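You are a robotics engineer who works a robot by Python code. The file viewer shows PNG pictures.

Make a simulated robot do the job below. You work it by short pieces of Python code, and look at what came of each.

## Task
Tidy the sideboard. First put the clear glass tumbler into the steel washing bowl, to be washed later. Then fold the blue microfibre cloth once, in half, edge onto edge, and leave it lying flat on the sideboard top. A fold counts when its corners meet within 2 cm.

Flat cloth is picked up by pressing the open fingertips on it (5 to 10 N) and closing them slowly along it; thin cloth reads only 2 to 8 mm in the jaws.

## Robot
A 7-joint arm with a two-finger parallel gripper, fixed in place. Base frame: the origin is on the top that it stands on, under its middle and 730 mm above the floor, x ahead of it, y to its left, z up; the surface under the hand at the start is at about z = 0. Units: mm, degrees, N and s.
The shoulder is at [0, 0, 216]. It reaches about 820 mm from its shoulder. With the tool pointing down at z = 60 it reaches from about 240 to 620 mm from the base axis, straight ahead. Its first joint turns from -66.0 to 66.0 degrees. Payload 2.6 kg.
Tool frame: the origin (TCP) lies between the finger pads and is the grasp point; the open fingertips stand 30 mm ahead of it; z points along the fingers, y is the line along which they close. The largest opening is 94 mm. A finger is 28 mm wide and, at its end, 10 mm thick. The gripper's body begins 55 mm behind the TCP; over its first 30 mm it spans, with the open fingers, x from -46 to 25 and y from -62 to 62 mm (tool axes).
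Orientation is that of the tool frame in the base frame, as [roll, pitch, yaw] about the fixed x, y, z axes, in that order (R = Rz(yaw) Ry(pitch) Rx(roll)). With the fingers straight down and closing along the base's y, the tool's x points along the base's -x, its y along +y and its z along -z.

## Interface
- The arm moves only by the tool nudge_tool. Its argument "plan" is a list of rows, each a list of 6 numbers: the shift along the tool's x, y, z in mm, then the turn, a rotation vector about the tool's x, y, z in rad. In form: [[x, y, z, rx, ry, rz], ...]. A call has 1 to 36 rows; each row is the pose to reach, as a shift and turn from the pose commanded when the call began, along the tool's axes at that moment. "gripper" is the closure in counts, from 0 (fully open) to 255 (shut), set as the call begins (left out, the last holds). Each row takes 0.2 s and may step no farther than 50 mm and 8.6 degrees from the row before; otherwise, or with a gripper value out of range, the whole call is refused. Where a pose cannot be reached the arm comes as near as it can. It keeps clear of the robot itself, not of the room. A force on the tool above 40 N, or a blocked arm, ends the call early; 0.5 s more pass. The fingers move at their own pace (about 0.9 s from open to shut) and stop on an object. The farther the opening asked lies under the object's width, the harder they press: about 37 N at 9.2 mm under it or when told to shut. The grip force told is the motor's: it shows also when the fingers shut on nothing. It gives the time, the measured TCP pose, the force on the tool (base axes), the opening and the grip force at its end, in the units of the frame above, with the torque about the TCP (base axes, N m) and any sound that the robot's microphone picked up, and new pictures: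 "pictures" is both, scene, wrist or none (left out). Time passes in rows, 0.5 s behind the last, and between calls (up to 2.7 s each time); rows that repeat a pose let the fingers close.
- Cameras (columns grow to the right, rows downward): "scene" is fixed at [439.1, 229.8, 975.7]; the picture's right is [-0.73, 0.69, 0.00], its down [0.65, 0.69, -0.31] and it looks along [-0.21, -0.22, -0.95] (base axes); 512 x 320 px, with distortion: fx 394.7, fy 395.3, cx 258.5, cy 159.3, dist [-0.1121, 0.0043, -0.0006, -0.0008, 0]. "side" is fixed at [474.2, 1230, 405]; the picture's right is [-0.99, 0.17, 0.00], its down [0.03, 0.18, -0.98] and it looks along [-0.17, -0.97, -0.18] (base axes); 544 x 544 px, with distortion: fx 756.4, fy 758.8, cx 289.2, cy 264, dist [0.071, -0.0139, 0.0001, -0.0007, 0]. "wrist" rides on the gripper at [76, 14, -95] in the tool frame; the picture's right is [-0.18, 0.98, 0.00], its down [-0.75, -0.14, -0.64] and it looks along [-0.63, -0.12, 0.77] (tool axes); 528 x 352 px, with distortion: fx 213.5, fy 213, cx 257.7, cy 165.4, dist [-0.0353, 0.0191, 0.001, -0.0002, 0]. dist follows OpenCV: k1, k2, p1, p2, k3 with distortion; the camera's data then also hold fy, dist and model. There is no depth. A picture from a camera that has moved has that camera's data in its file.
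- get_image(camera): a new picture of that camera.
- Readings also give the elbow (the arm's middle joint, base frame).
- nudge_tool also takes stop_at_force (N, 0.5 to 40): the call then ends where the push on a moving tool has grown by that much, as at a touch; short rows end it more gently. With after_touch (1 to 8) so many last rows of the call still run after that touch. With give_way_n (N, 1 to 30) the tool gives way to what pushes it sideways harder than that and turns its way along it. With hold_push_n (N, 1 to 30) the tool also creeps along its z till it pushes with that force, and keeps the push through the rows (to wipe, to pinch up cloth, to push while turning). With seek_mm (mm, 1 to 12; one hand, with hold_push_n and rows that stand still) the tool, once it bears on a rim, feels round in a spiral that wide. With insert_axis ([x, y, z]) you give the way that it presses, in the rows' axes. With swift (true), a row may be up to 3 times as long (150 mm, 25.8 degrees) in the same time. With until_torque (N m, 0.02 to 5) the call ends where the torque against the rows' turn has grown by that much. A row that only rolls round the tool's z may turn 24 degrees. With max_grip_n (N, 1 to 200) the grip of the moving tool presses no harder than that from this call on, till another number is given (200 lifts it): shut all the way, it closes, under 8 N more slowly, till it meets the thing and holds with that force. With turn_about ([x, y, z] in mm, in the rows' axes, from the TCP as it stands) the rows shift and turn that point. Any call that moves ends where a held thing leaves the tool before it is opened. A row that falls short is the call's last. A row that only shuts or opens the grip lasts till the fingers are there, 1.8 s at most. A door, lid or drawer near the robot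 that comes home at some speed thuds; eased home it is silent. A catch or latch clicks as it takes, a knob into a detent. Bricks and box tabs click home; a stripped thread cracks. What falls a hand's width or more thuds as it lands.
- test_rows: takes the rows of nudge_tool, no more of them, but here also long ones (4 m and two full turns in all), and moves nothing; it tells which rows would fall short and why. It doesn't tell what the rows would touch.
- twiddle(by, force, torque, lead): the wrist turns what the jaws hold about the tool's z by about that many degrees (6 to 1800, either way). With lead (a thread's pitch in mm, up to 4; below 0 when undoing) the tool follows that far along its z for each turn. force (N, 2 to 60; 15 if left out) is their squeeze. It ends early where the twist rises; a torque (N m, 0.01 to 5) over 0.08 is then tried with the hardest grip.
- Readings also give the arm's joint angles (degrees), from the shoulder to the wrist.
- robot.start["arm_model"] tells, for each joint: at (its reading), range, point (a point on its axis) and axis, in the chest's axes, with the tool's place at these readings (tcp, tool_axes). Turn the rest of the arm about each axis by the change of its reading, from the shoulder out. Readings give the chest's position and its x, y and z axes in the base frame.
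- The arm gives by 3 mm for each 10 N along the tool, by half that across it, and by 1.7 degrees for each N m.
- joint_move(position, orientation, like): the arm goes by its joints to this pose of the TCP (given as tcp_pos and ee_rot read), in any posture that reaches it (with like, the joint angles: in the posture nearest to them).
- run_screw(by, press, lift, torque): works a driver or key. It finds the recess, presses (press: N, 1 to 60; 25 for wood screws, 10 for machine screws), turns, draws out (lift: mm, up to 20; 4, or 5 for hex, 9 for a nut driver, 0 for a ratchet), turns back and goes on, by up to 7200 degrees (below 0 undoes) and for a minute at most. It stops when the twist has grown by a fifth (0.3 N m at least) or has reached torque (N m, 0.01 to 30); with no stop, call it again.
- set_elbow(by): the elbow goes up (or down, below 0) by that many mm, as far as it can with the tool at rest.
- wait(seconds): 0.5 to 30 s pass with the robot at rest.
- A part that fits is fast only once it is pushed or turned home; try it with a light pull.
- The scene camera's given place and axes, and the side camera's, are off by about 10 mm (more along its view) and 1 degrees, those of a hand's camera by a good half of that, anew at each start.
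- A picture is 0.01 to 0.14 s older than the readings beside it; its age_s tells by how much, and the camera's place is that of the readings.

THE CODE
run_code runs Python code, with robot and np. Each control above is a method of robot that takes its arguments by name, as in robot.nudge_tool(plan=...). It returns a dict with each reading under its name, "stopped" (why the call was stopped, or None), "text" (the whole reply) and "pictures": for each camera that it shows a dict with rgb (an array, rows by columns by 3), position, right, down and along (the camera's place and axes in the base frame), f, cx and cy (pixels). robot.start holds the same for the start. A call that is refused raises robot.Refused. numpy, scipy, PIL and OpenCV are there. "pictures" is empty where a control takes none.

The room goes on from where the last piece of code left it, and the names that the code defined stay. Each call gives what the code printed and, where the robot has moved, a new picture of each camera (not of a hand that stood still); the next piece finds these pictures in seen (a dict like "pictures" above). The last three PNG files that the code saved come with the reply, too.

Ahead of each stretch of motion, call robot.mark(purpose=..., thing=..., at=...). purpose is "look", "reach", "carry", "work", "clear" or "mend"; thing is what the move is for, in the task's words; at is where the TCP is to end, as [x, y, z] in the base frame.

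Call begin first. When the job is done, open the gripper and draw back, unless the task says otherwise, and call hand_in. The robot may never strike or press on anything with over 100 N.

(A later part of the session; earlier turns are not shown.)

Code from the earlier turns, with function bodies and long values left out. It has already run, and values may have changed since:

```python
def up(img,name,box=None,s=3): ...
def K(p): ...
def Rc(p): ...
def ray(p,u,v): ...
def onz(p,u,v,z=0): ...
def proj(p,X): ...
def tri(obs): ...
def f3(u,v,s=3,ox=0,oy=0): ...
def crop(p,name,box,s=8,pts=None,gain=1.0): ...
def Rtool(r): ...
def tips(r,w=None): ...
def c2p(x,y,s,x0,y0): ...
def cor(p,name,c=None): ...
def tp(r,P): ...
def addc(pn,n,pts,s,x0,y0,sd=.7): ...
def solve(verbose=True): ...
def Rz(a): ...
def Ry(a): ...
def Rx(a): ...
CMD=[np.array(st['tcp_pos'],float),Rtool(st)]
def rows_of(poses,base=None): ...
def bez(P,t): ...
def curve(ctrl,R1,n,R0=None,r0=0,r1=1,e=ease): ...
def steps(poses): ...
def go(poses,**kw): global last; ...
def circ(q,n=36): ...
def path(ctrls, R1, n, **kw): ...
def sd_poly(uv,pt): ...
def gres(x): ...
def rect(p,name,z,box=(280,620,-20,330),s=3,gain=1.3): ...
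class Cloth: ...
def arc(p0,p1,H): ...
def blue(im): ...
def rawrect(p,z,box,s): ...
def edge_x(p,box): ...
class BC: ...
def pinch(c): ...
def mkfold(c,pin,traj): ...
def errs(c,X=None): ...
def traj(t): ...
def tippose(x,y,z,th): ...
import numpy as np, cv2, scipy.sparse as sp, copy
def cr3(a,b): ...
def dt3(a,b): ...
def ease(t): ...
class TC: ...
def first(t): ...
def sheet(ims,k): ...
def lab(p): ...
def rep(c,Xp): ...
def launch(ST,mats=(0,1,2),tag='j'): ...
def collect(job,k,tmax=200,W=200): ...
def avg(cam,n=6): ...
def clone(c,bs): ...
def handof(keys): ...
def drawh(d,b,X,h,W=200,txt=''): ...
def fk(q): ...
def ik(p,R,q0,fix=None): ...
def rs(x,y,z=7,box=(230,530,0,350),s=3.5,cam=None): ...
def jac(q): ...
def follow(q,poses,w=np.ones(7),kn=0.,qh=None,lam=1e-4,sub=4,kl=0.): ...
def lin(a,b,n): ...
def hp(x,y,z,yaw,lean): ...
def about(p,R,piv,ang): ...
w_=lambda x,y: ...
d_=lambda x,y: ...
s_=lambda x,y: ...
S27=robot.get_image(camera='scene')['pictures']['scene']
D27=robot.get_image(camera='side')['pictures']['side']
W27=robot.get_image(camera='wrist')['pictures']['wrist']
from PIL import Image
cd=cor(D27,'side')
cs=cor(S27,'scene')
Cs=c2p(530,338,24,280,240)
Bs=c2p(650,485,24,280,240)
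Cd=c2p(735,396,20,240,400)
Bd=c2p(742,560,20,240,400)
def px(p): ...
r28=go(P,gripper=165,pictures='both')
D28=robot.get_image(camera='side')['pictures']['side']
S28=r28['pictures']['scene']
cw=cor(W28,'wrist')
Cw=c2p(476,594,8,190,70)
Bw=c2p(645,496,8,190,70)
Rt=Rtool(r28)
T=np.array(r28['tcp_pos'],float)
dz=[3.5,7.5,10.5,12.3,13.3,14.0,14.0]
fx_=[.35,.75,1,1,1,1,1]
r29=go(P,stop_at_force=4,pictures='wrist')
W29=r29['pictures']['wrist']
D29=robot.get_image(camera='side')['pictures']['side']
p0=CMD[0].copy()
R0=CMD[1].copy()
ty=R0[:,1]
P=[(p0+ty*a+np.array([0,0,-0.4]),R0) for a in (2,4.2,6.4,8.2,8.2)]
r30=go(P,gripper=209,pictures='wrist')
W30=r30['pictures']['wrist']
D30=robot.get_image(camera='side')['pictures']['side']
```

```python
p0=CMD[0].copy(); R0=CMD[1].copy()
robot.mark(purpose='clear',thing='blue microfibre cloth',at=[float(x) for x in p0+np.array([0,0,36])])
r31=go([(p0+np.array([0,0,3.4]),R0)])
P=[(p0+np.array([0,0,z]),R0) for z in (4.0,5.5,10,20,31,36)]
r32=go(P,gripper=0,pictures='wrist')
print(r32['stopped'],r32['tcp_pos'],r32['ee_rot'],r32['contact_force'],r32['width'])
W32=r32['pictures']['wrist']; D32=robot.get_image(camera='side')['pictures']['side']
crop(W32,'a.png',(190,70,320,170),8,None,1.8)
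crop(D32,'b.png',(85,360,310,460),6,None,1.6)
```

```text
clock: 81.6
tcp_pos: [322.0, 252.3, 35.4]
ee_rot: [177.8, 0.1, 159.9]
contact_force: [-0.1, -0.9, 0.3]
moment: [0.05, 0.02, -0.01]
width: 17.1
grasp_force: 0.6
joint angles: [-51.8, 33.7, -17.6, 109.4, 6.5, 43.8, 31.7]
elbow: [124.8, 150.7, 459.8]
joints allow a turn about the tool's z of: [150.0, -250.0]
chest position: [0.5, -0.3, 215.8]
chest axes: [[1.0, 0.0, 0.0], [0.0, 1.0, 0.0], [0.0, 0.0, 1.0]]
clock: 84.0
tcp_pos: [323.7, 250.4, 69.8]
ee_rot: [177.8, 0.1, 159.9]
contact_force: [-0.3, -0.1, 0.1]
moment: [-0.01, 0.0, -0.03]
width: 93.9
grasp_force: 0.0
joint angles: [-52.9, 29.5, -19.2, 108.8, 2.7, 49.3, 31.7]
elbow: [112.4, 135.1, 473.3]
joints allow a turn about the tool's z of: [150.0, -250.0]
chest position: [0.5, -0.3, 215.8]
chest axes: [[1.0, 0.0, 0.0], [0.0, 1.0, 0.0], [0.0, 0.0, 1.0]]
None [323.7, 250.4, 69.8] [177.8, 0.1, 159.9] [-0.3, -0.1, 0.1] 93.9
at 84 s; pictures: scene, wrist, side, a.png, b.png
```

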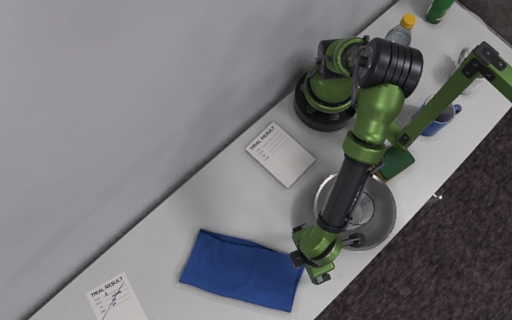

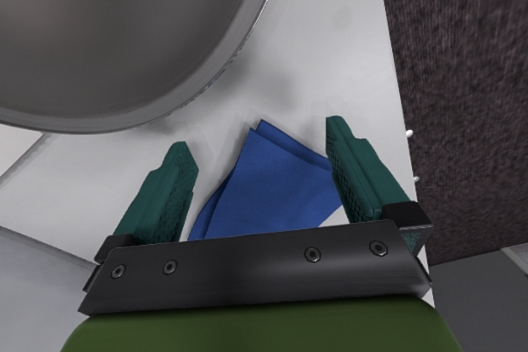

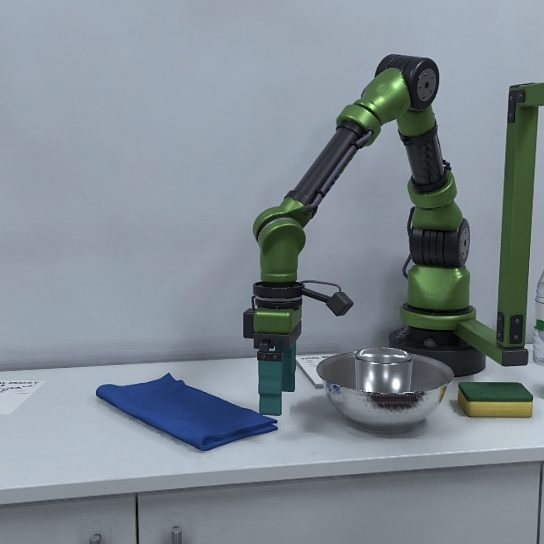

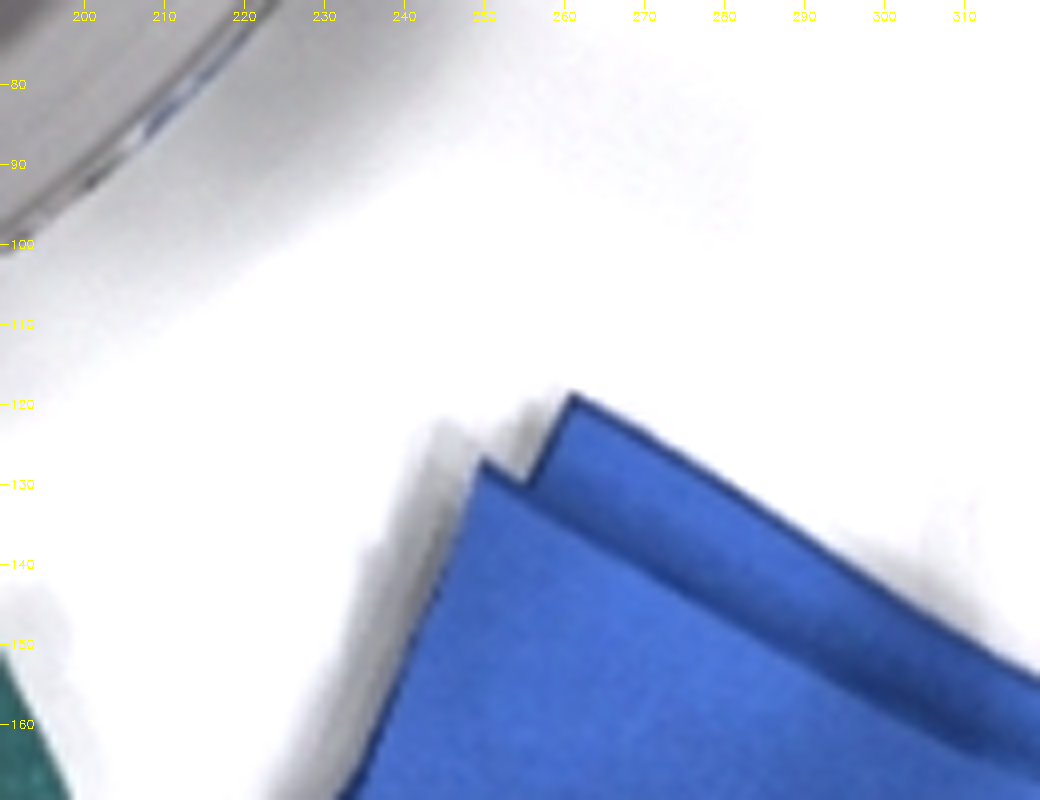

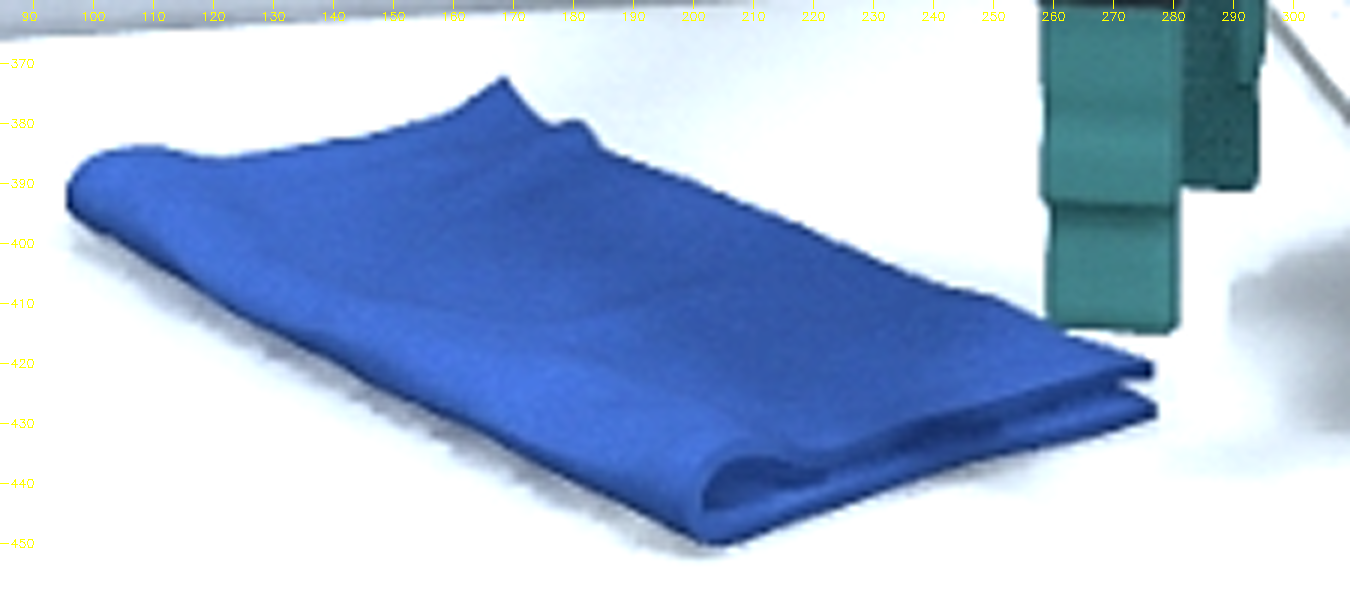

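```python
cw=cor(W32,'wrist'); cd=cor(D32,'side')
Cw=c2p(483,460,8,190,70); Bw=c2p(572,393,8,190,70)
Cd=c2p(1154,371,6,85,360); Bd=c2p(1158,410,6,85,360)
Cc=tri([(cw,*Cw),(cd,*Cd)]); Bc=tri([(cw,*Bw),(cd,*Bd)])
print(Cc,Bc,np.linalg.norm(Cc[0]-Bc[0]))
acc=np.zeros(S27['rgb'].shape); accd=np.zeros(D27['rgb'].shape)
for i in range(6):
    s_=robot.get_image(camera='scene')['pictures']['scene']; acc+=s_['rgb']; accd+=robot.get_image(camera='side')['pictures']['side']['rgb']
Sa=dict(s_); Sa['rgb']=(acc/6).astype(np.uint8); Da=dict(D32); Da['rgb']=(accd/6).astype(np.uint8)
crop(Sa,'a.png',(185,220,225,255),24,None,2.0)
crop(Da,'b.png',(140,360,200,400),20,None,1.8)
rect(cor(Sa,'scene'),'c.png',5,box=(280,620,0,340),s=3,gain=1.6)
```

```text
(array([323.3, 246.5,   7.7]), [array([0. , 0.1]), array([0., 0.])]) (array([324. , 257. ,   2.6]), [array([0. , 0.1]), array([0.1, 0. ])]) 11.698754582308947
at 84 s; pictures: a.png, b.png, c.png
```

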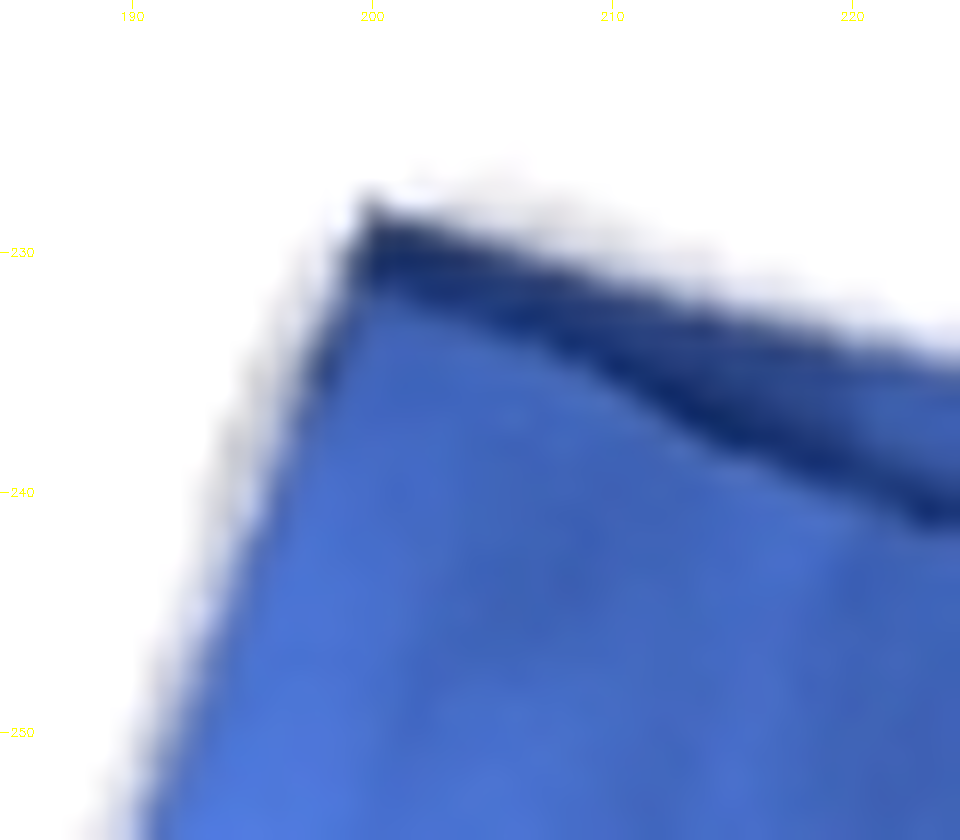

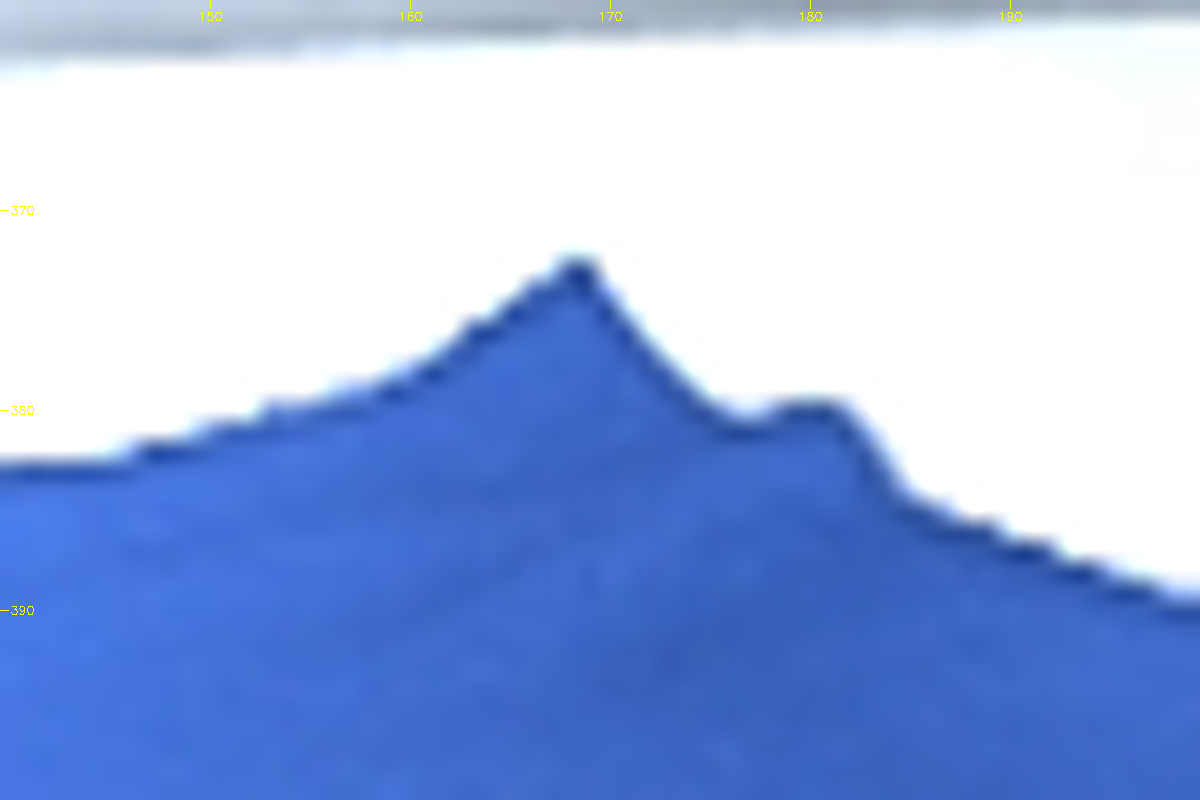

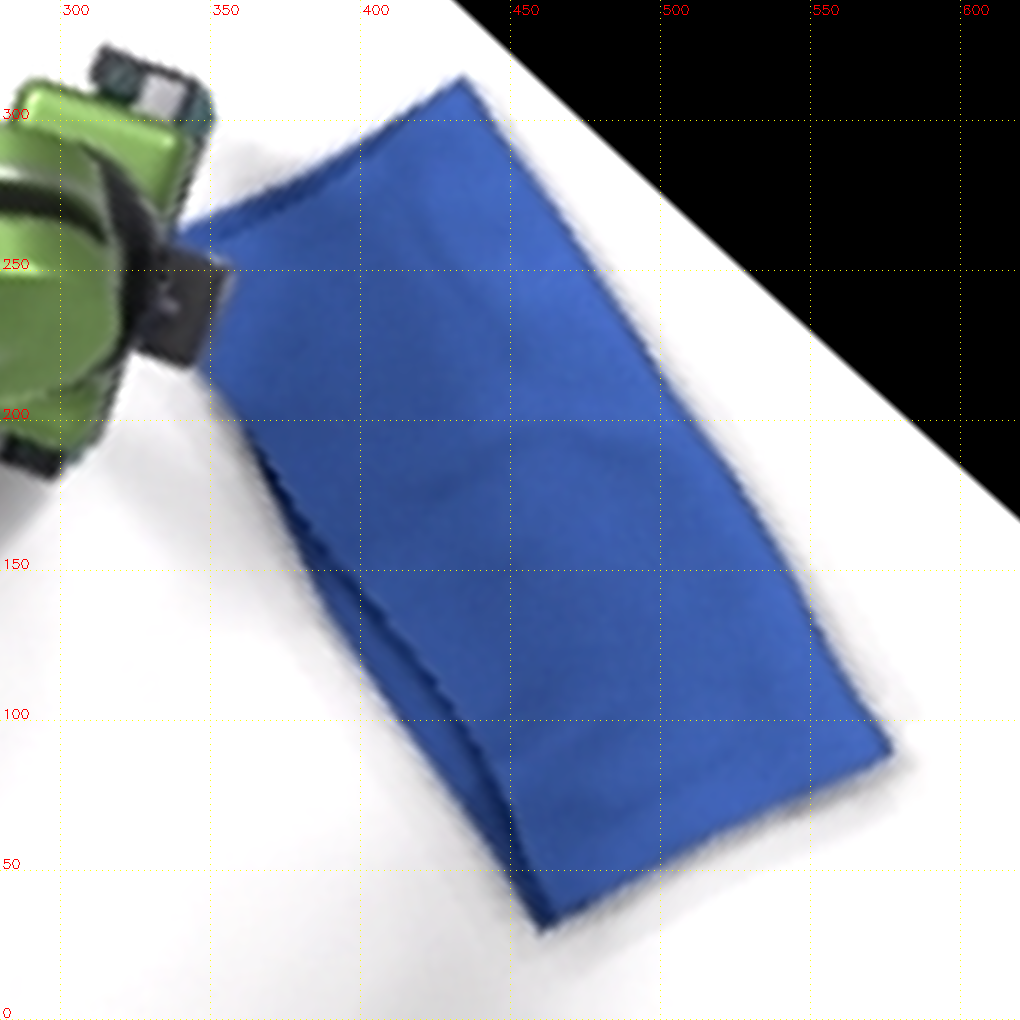

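```python
cs=cor(Sa,'scene'); cd=cor(Da,'side')
Ds=c2p(368,295,24,185,220); As=c2p(368,200,24,185,220); Dd=c2p(580,256,20,140,360)
Dc=tri([(cs,*Ds),(cd,*Dd)]); Ac=onz(cs,*As,3.7); print(Dc,Ac,np.linalg.norm(Dc[0]-Ac))
p0=CMD[0].copy()
Pe,Re=hp(325,110,160,75,0)
P=curve([p0,p0+np.array([2,-8,70]),Pe+np.array([0,55,-5]),Pe],Re,9)
print(steps(P)); print(np.round([p[0] for p in P],1))
q=np.array([-52.9,29.5,-19.2,108.8,2.7,49.3,31.7])
print(robot.test_rows.__doc__ if False else '')
```

```text
(array([465.8,  38.3,  18.4]), [array([-0.1,  0.1]), array([ 0.2, -0. ])]) [459.6  28.1   3.7] 18.935235157410503
(np.float64(33.31009533907435), np.float64(0.7540739658474109))
[[323.9 251.3  74.5]
 [324.3 246.4  92.3]
 [324.8 234.2 116. ]
 [325.  213.9 140.2]
 [325.1 187.8 161. ]
 [325.1 160.  176.2]
 [325.  134.9 185.3]
 [325.  116.8 189.2]
 [325.  110.  190. ]]
at 84 s; pictures: none, as the robot has not moved
```

```python
T32=np.array(r32['tcp_pos'],float); R32=Rtool(r32)
def wproj(Pe,Re,X): return np.round(proj(cw,T32+R32@(Re.T@(np.array(X,float)-Pe)))[0],1)
for c in [(370,65,130,75),(385,70,130,75),(395,70,120,70),(400,75,130,65)]:
    Pe,Re=hp(*c,0)
    print(c,[wproj(Pe,Re,X) for X in ((466,36,17),(460,28,2),(323,246,8),(577,92,10),(432,315,10))])
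```

```text
(370, 65, 130, 75) [array([268.7, 159.6]), array([261.7, 152.3]), array([440.2, -69.6]), array([326.6, 193.1]), array([515.9,  33. ])]
(385, 70, 130, 75) [array([261. , 153.1]), array([254. , 145.8]), array([434.9, -93.9]), array([321.3, 188.3]), array([513.9,  18.7])]
(395, 70, 120, 70) [array([263. , 151.9]), array([255.5, 144.8]), array([ 440.1, -155.8]), array([330.7, 184.6]), array([546.4, -28.8])]
(400, 75, 130, 65) [array([262.8, 146.3]), array([255.4, 140.1]), array([ 406.3, -177.3]), array([334. , 174.7]), array([537.8, -66.6])]
at 84 s; pictures: none, as the robot has not moved
```

```python
p0=CMD[0].copy()
Pe,Re=hp(385,70,130,75,0)
P=curve([p0,p0+np.array([6,-14,60]),Pe+np.array([-22,62,-6]),Pe],Re,10)
print(steps(P))
robot.mark(purpose='clear',thing='blue microfibre cloth',at=[float(x) for x in Pe])
r33=go(P,gripper=0,pictures='both')
acc=np.zeros(S27['rgb'].shape); accd=np.zeros(D27['rgb'].shape); accw=np.zeros(W27['rgb'].shape)
for i in range(6):
    s_=robot.get_image(camera='scene')['pictures']['scene']; acc+=s_['rgb']
    d_=robot.get_image(camera='side')['pictures']['side']; accd+=d_['rgb']
    w_=robot.get_image(camera='wrist')['pictures']['wrist']; accw+=w_['rgb']
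Sa=dict(s_); Sa['rgb']=(acc/6).astype(np.uint8); Da=dict(d_); Da['rgb']=(accd/6).astype(np.uint8); Wa=dict(w_); Wa['rgb']=(accw/6).astype(np.uint8)
crop(Wa,'a.png',(240,120,290,170),20,None,2.0)
crop(Da,'b.png',(140,360,200,400),20,None,1.8)
rect(cor(Sa,'scene'),'c.png',5,box=(280,620,0,340),s=3,gain=1.6)
```

```text
(np.float64(33.13497706595299), np.float64(0.6749036655122981))
clock: 86.4
tcp_pos: [383.6, 69.2, 161.1]
ee_rot: [180.0, -0.3, 164.7]
contact_force: [0.3, -0.6, -0.4]
moment: [-0.01, 0.01, 0.0]
width: 93.9
grasp_force: 0.0
joint angles: [-32.2, 18.1, -26.1, 106.2, -9.3, 68.1, -1.1]
elbow: [106.2, 54.4, 501.7]
joints allow a turn about the tool's z of: [190.0, -180.0]
chest position: [0.5, -0.3, 215.8]
chest axes: [[1.0, 0.0, 0.0], [0.0, 1.0, 0.0], [0.0, 0.0, 1.0]]
at 86 s; pictures: scene, wrist, side, a.png, b.png, c.png
```

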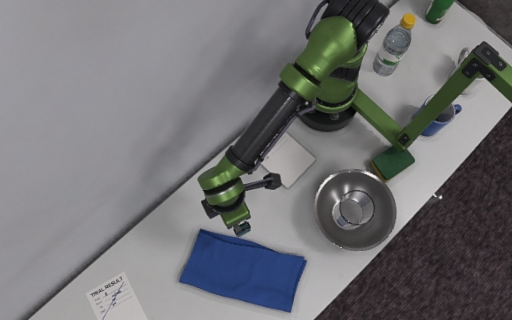

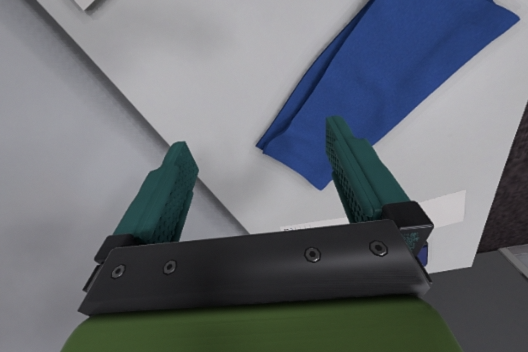

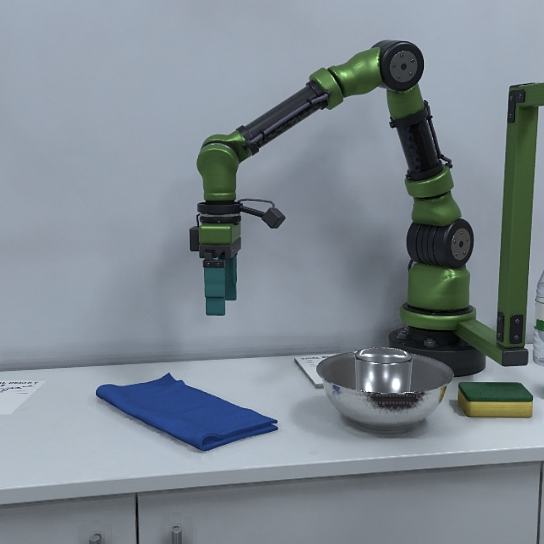

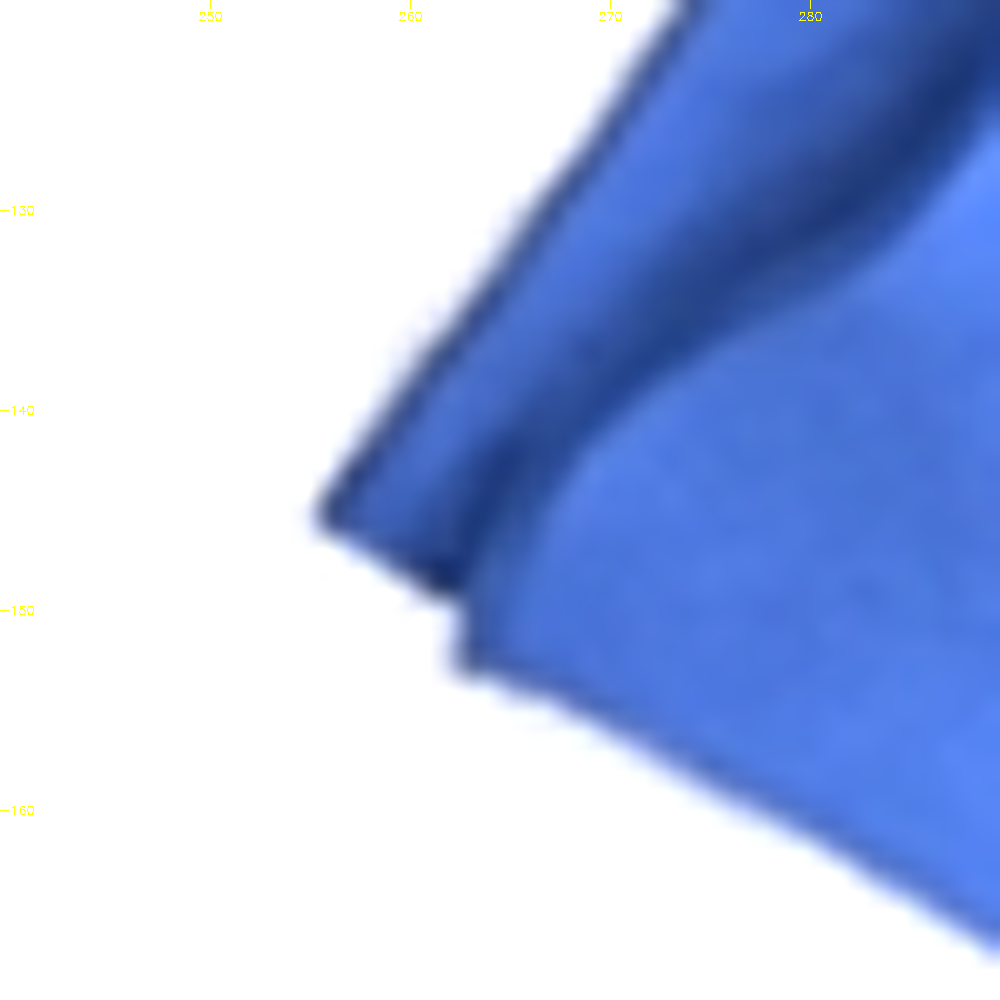

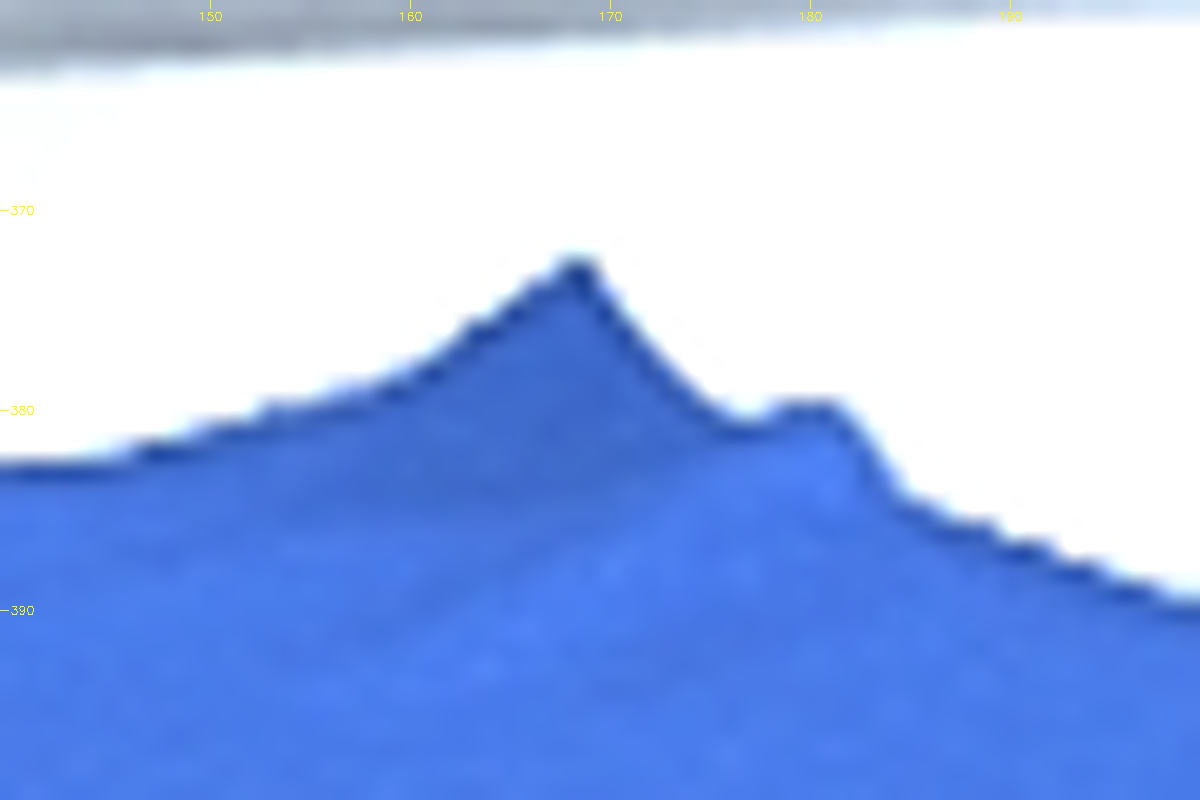

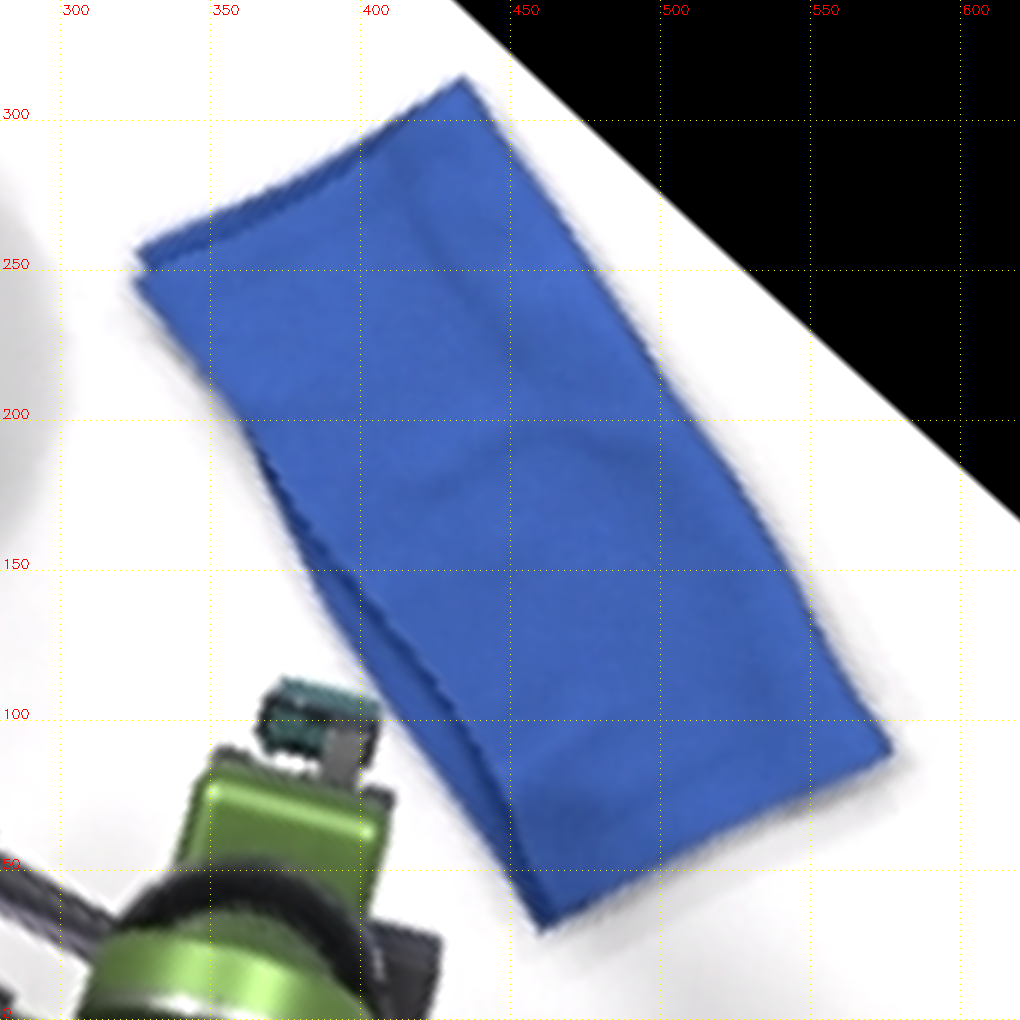

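```python
cw=cor(Wa,'wrist'); cd=cor(Da,'side'); cs=cor(Sa,'scene')
Dw=c2p(452,668,20,240,120); Aw=c2p(313,516,20,240,120); Dd=c2p(580,258,20,140,360)
n=np.array([.17,.54,.82])
from scipy.optimize import least_squares
f=lambda X: np.r_[proj(cw,X-1.2*n)[0]-Dw, proj(cd,X+1.85*n)[0]-Dd]
o=least_squares(f,[466,35,16]); Dm=o.x; Am=onz(cw,*Aw,2.2)
print(Dm,o.fun,Am,'3D',np.linalg.norm(Dm-Am),'plan',np.linalg.norm((Dm-Am)[:2]))
S0=robot.start['pictures']['scene']['rgb']
Image.fromarray(np.vstack([S0,Sa['rgb']])).resize((1024,1280),Image.LANCZOS).save('a.png')
if 'side' in robot.start['pictures']:
    D0=robot.start['pictures']['side']['rgb']
    Image.fromarray(np.vstack([D0[280:500],Da['rgb'][280:500]])).resize((1360,1100),Image.LANCZOS).save('b.png')
```

```text
[466.   36.6  16.7] [-0.  -0.1 -0.1 -0.1] [458.4  28.7   2.2] 3D 18.132574547781502 plan 10.933678688298947
at 86 s; pictures: a.png, b.png
```

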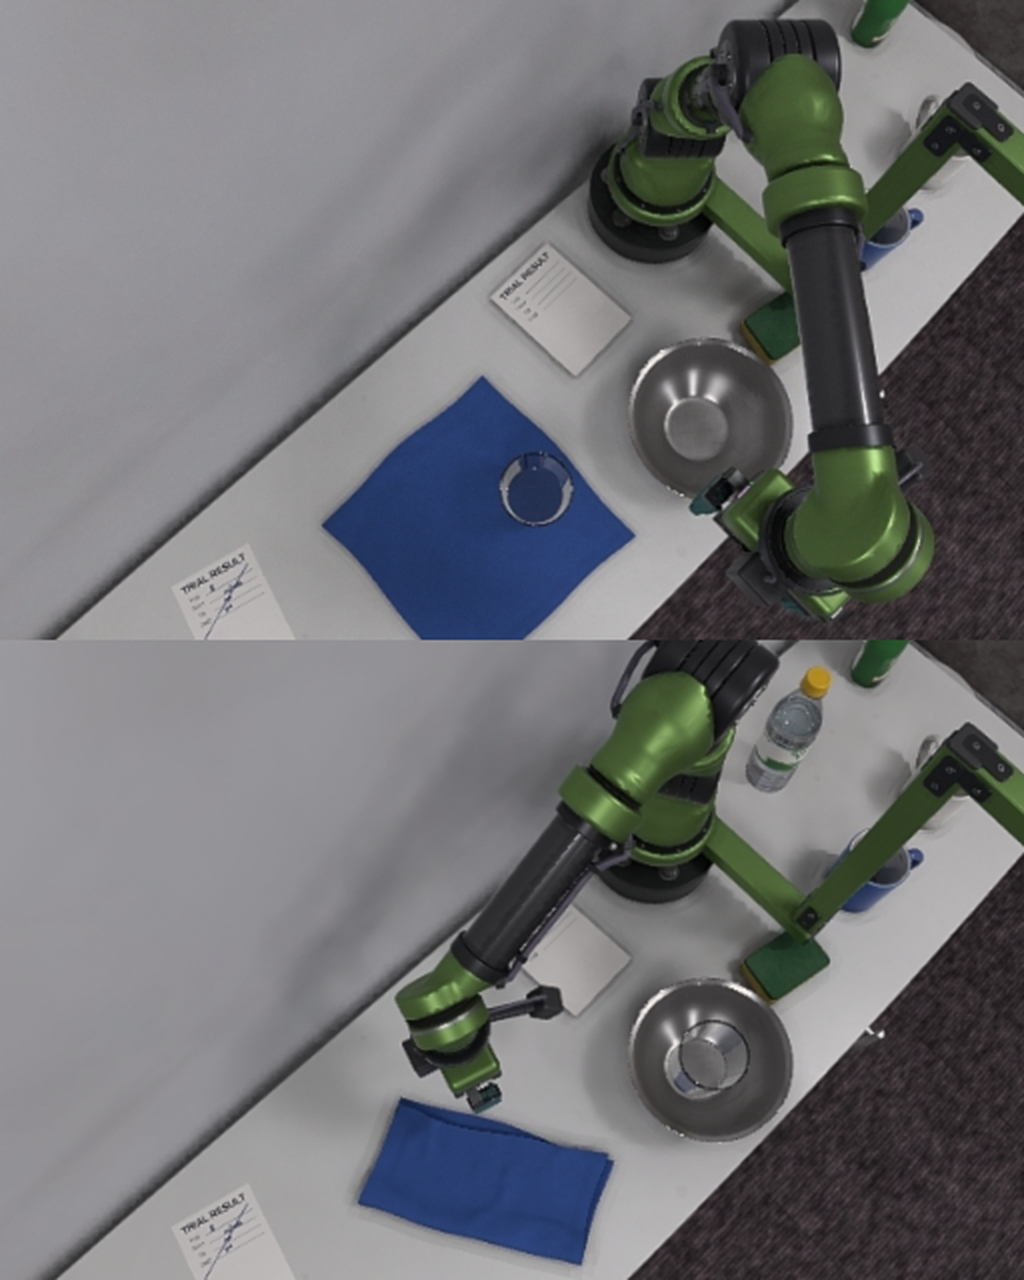

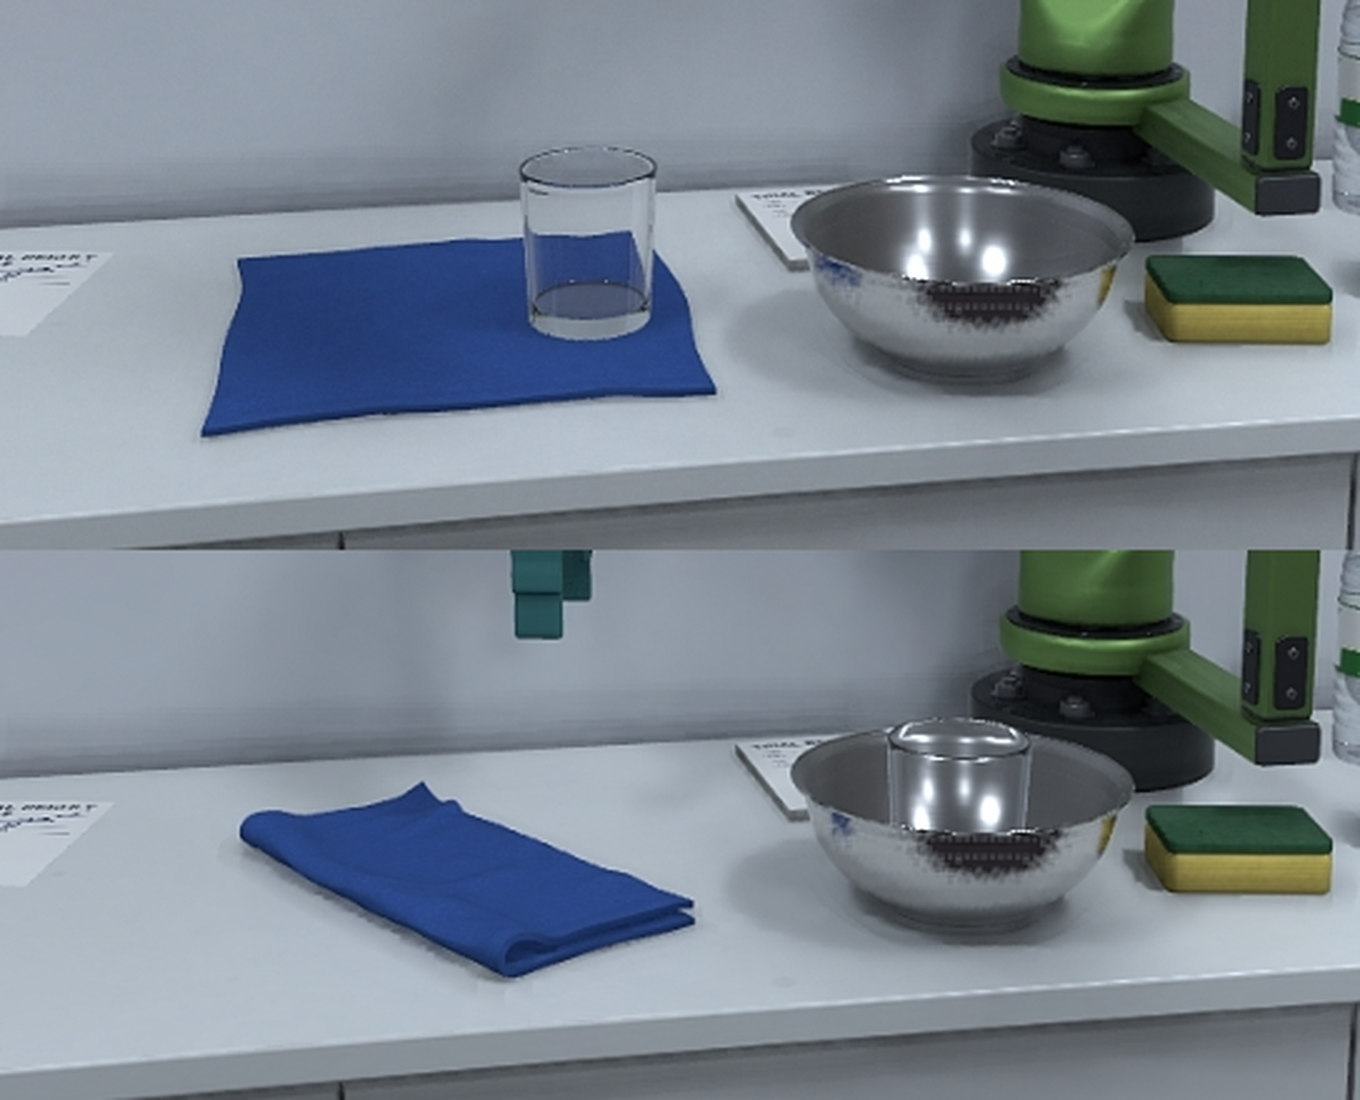

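Request:
hand_in()

```text
Handed in.
```

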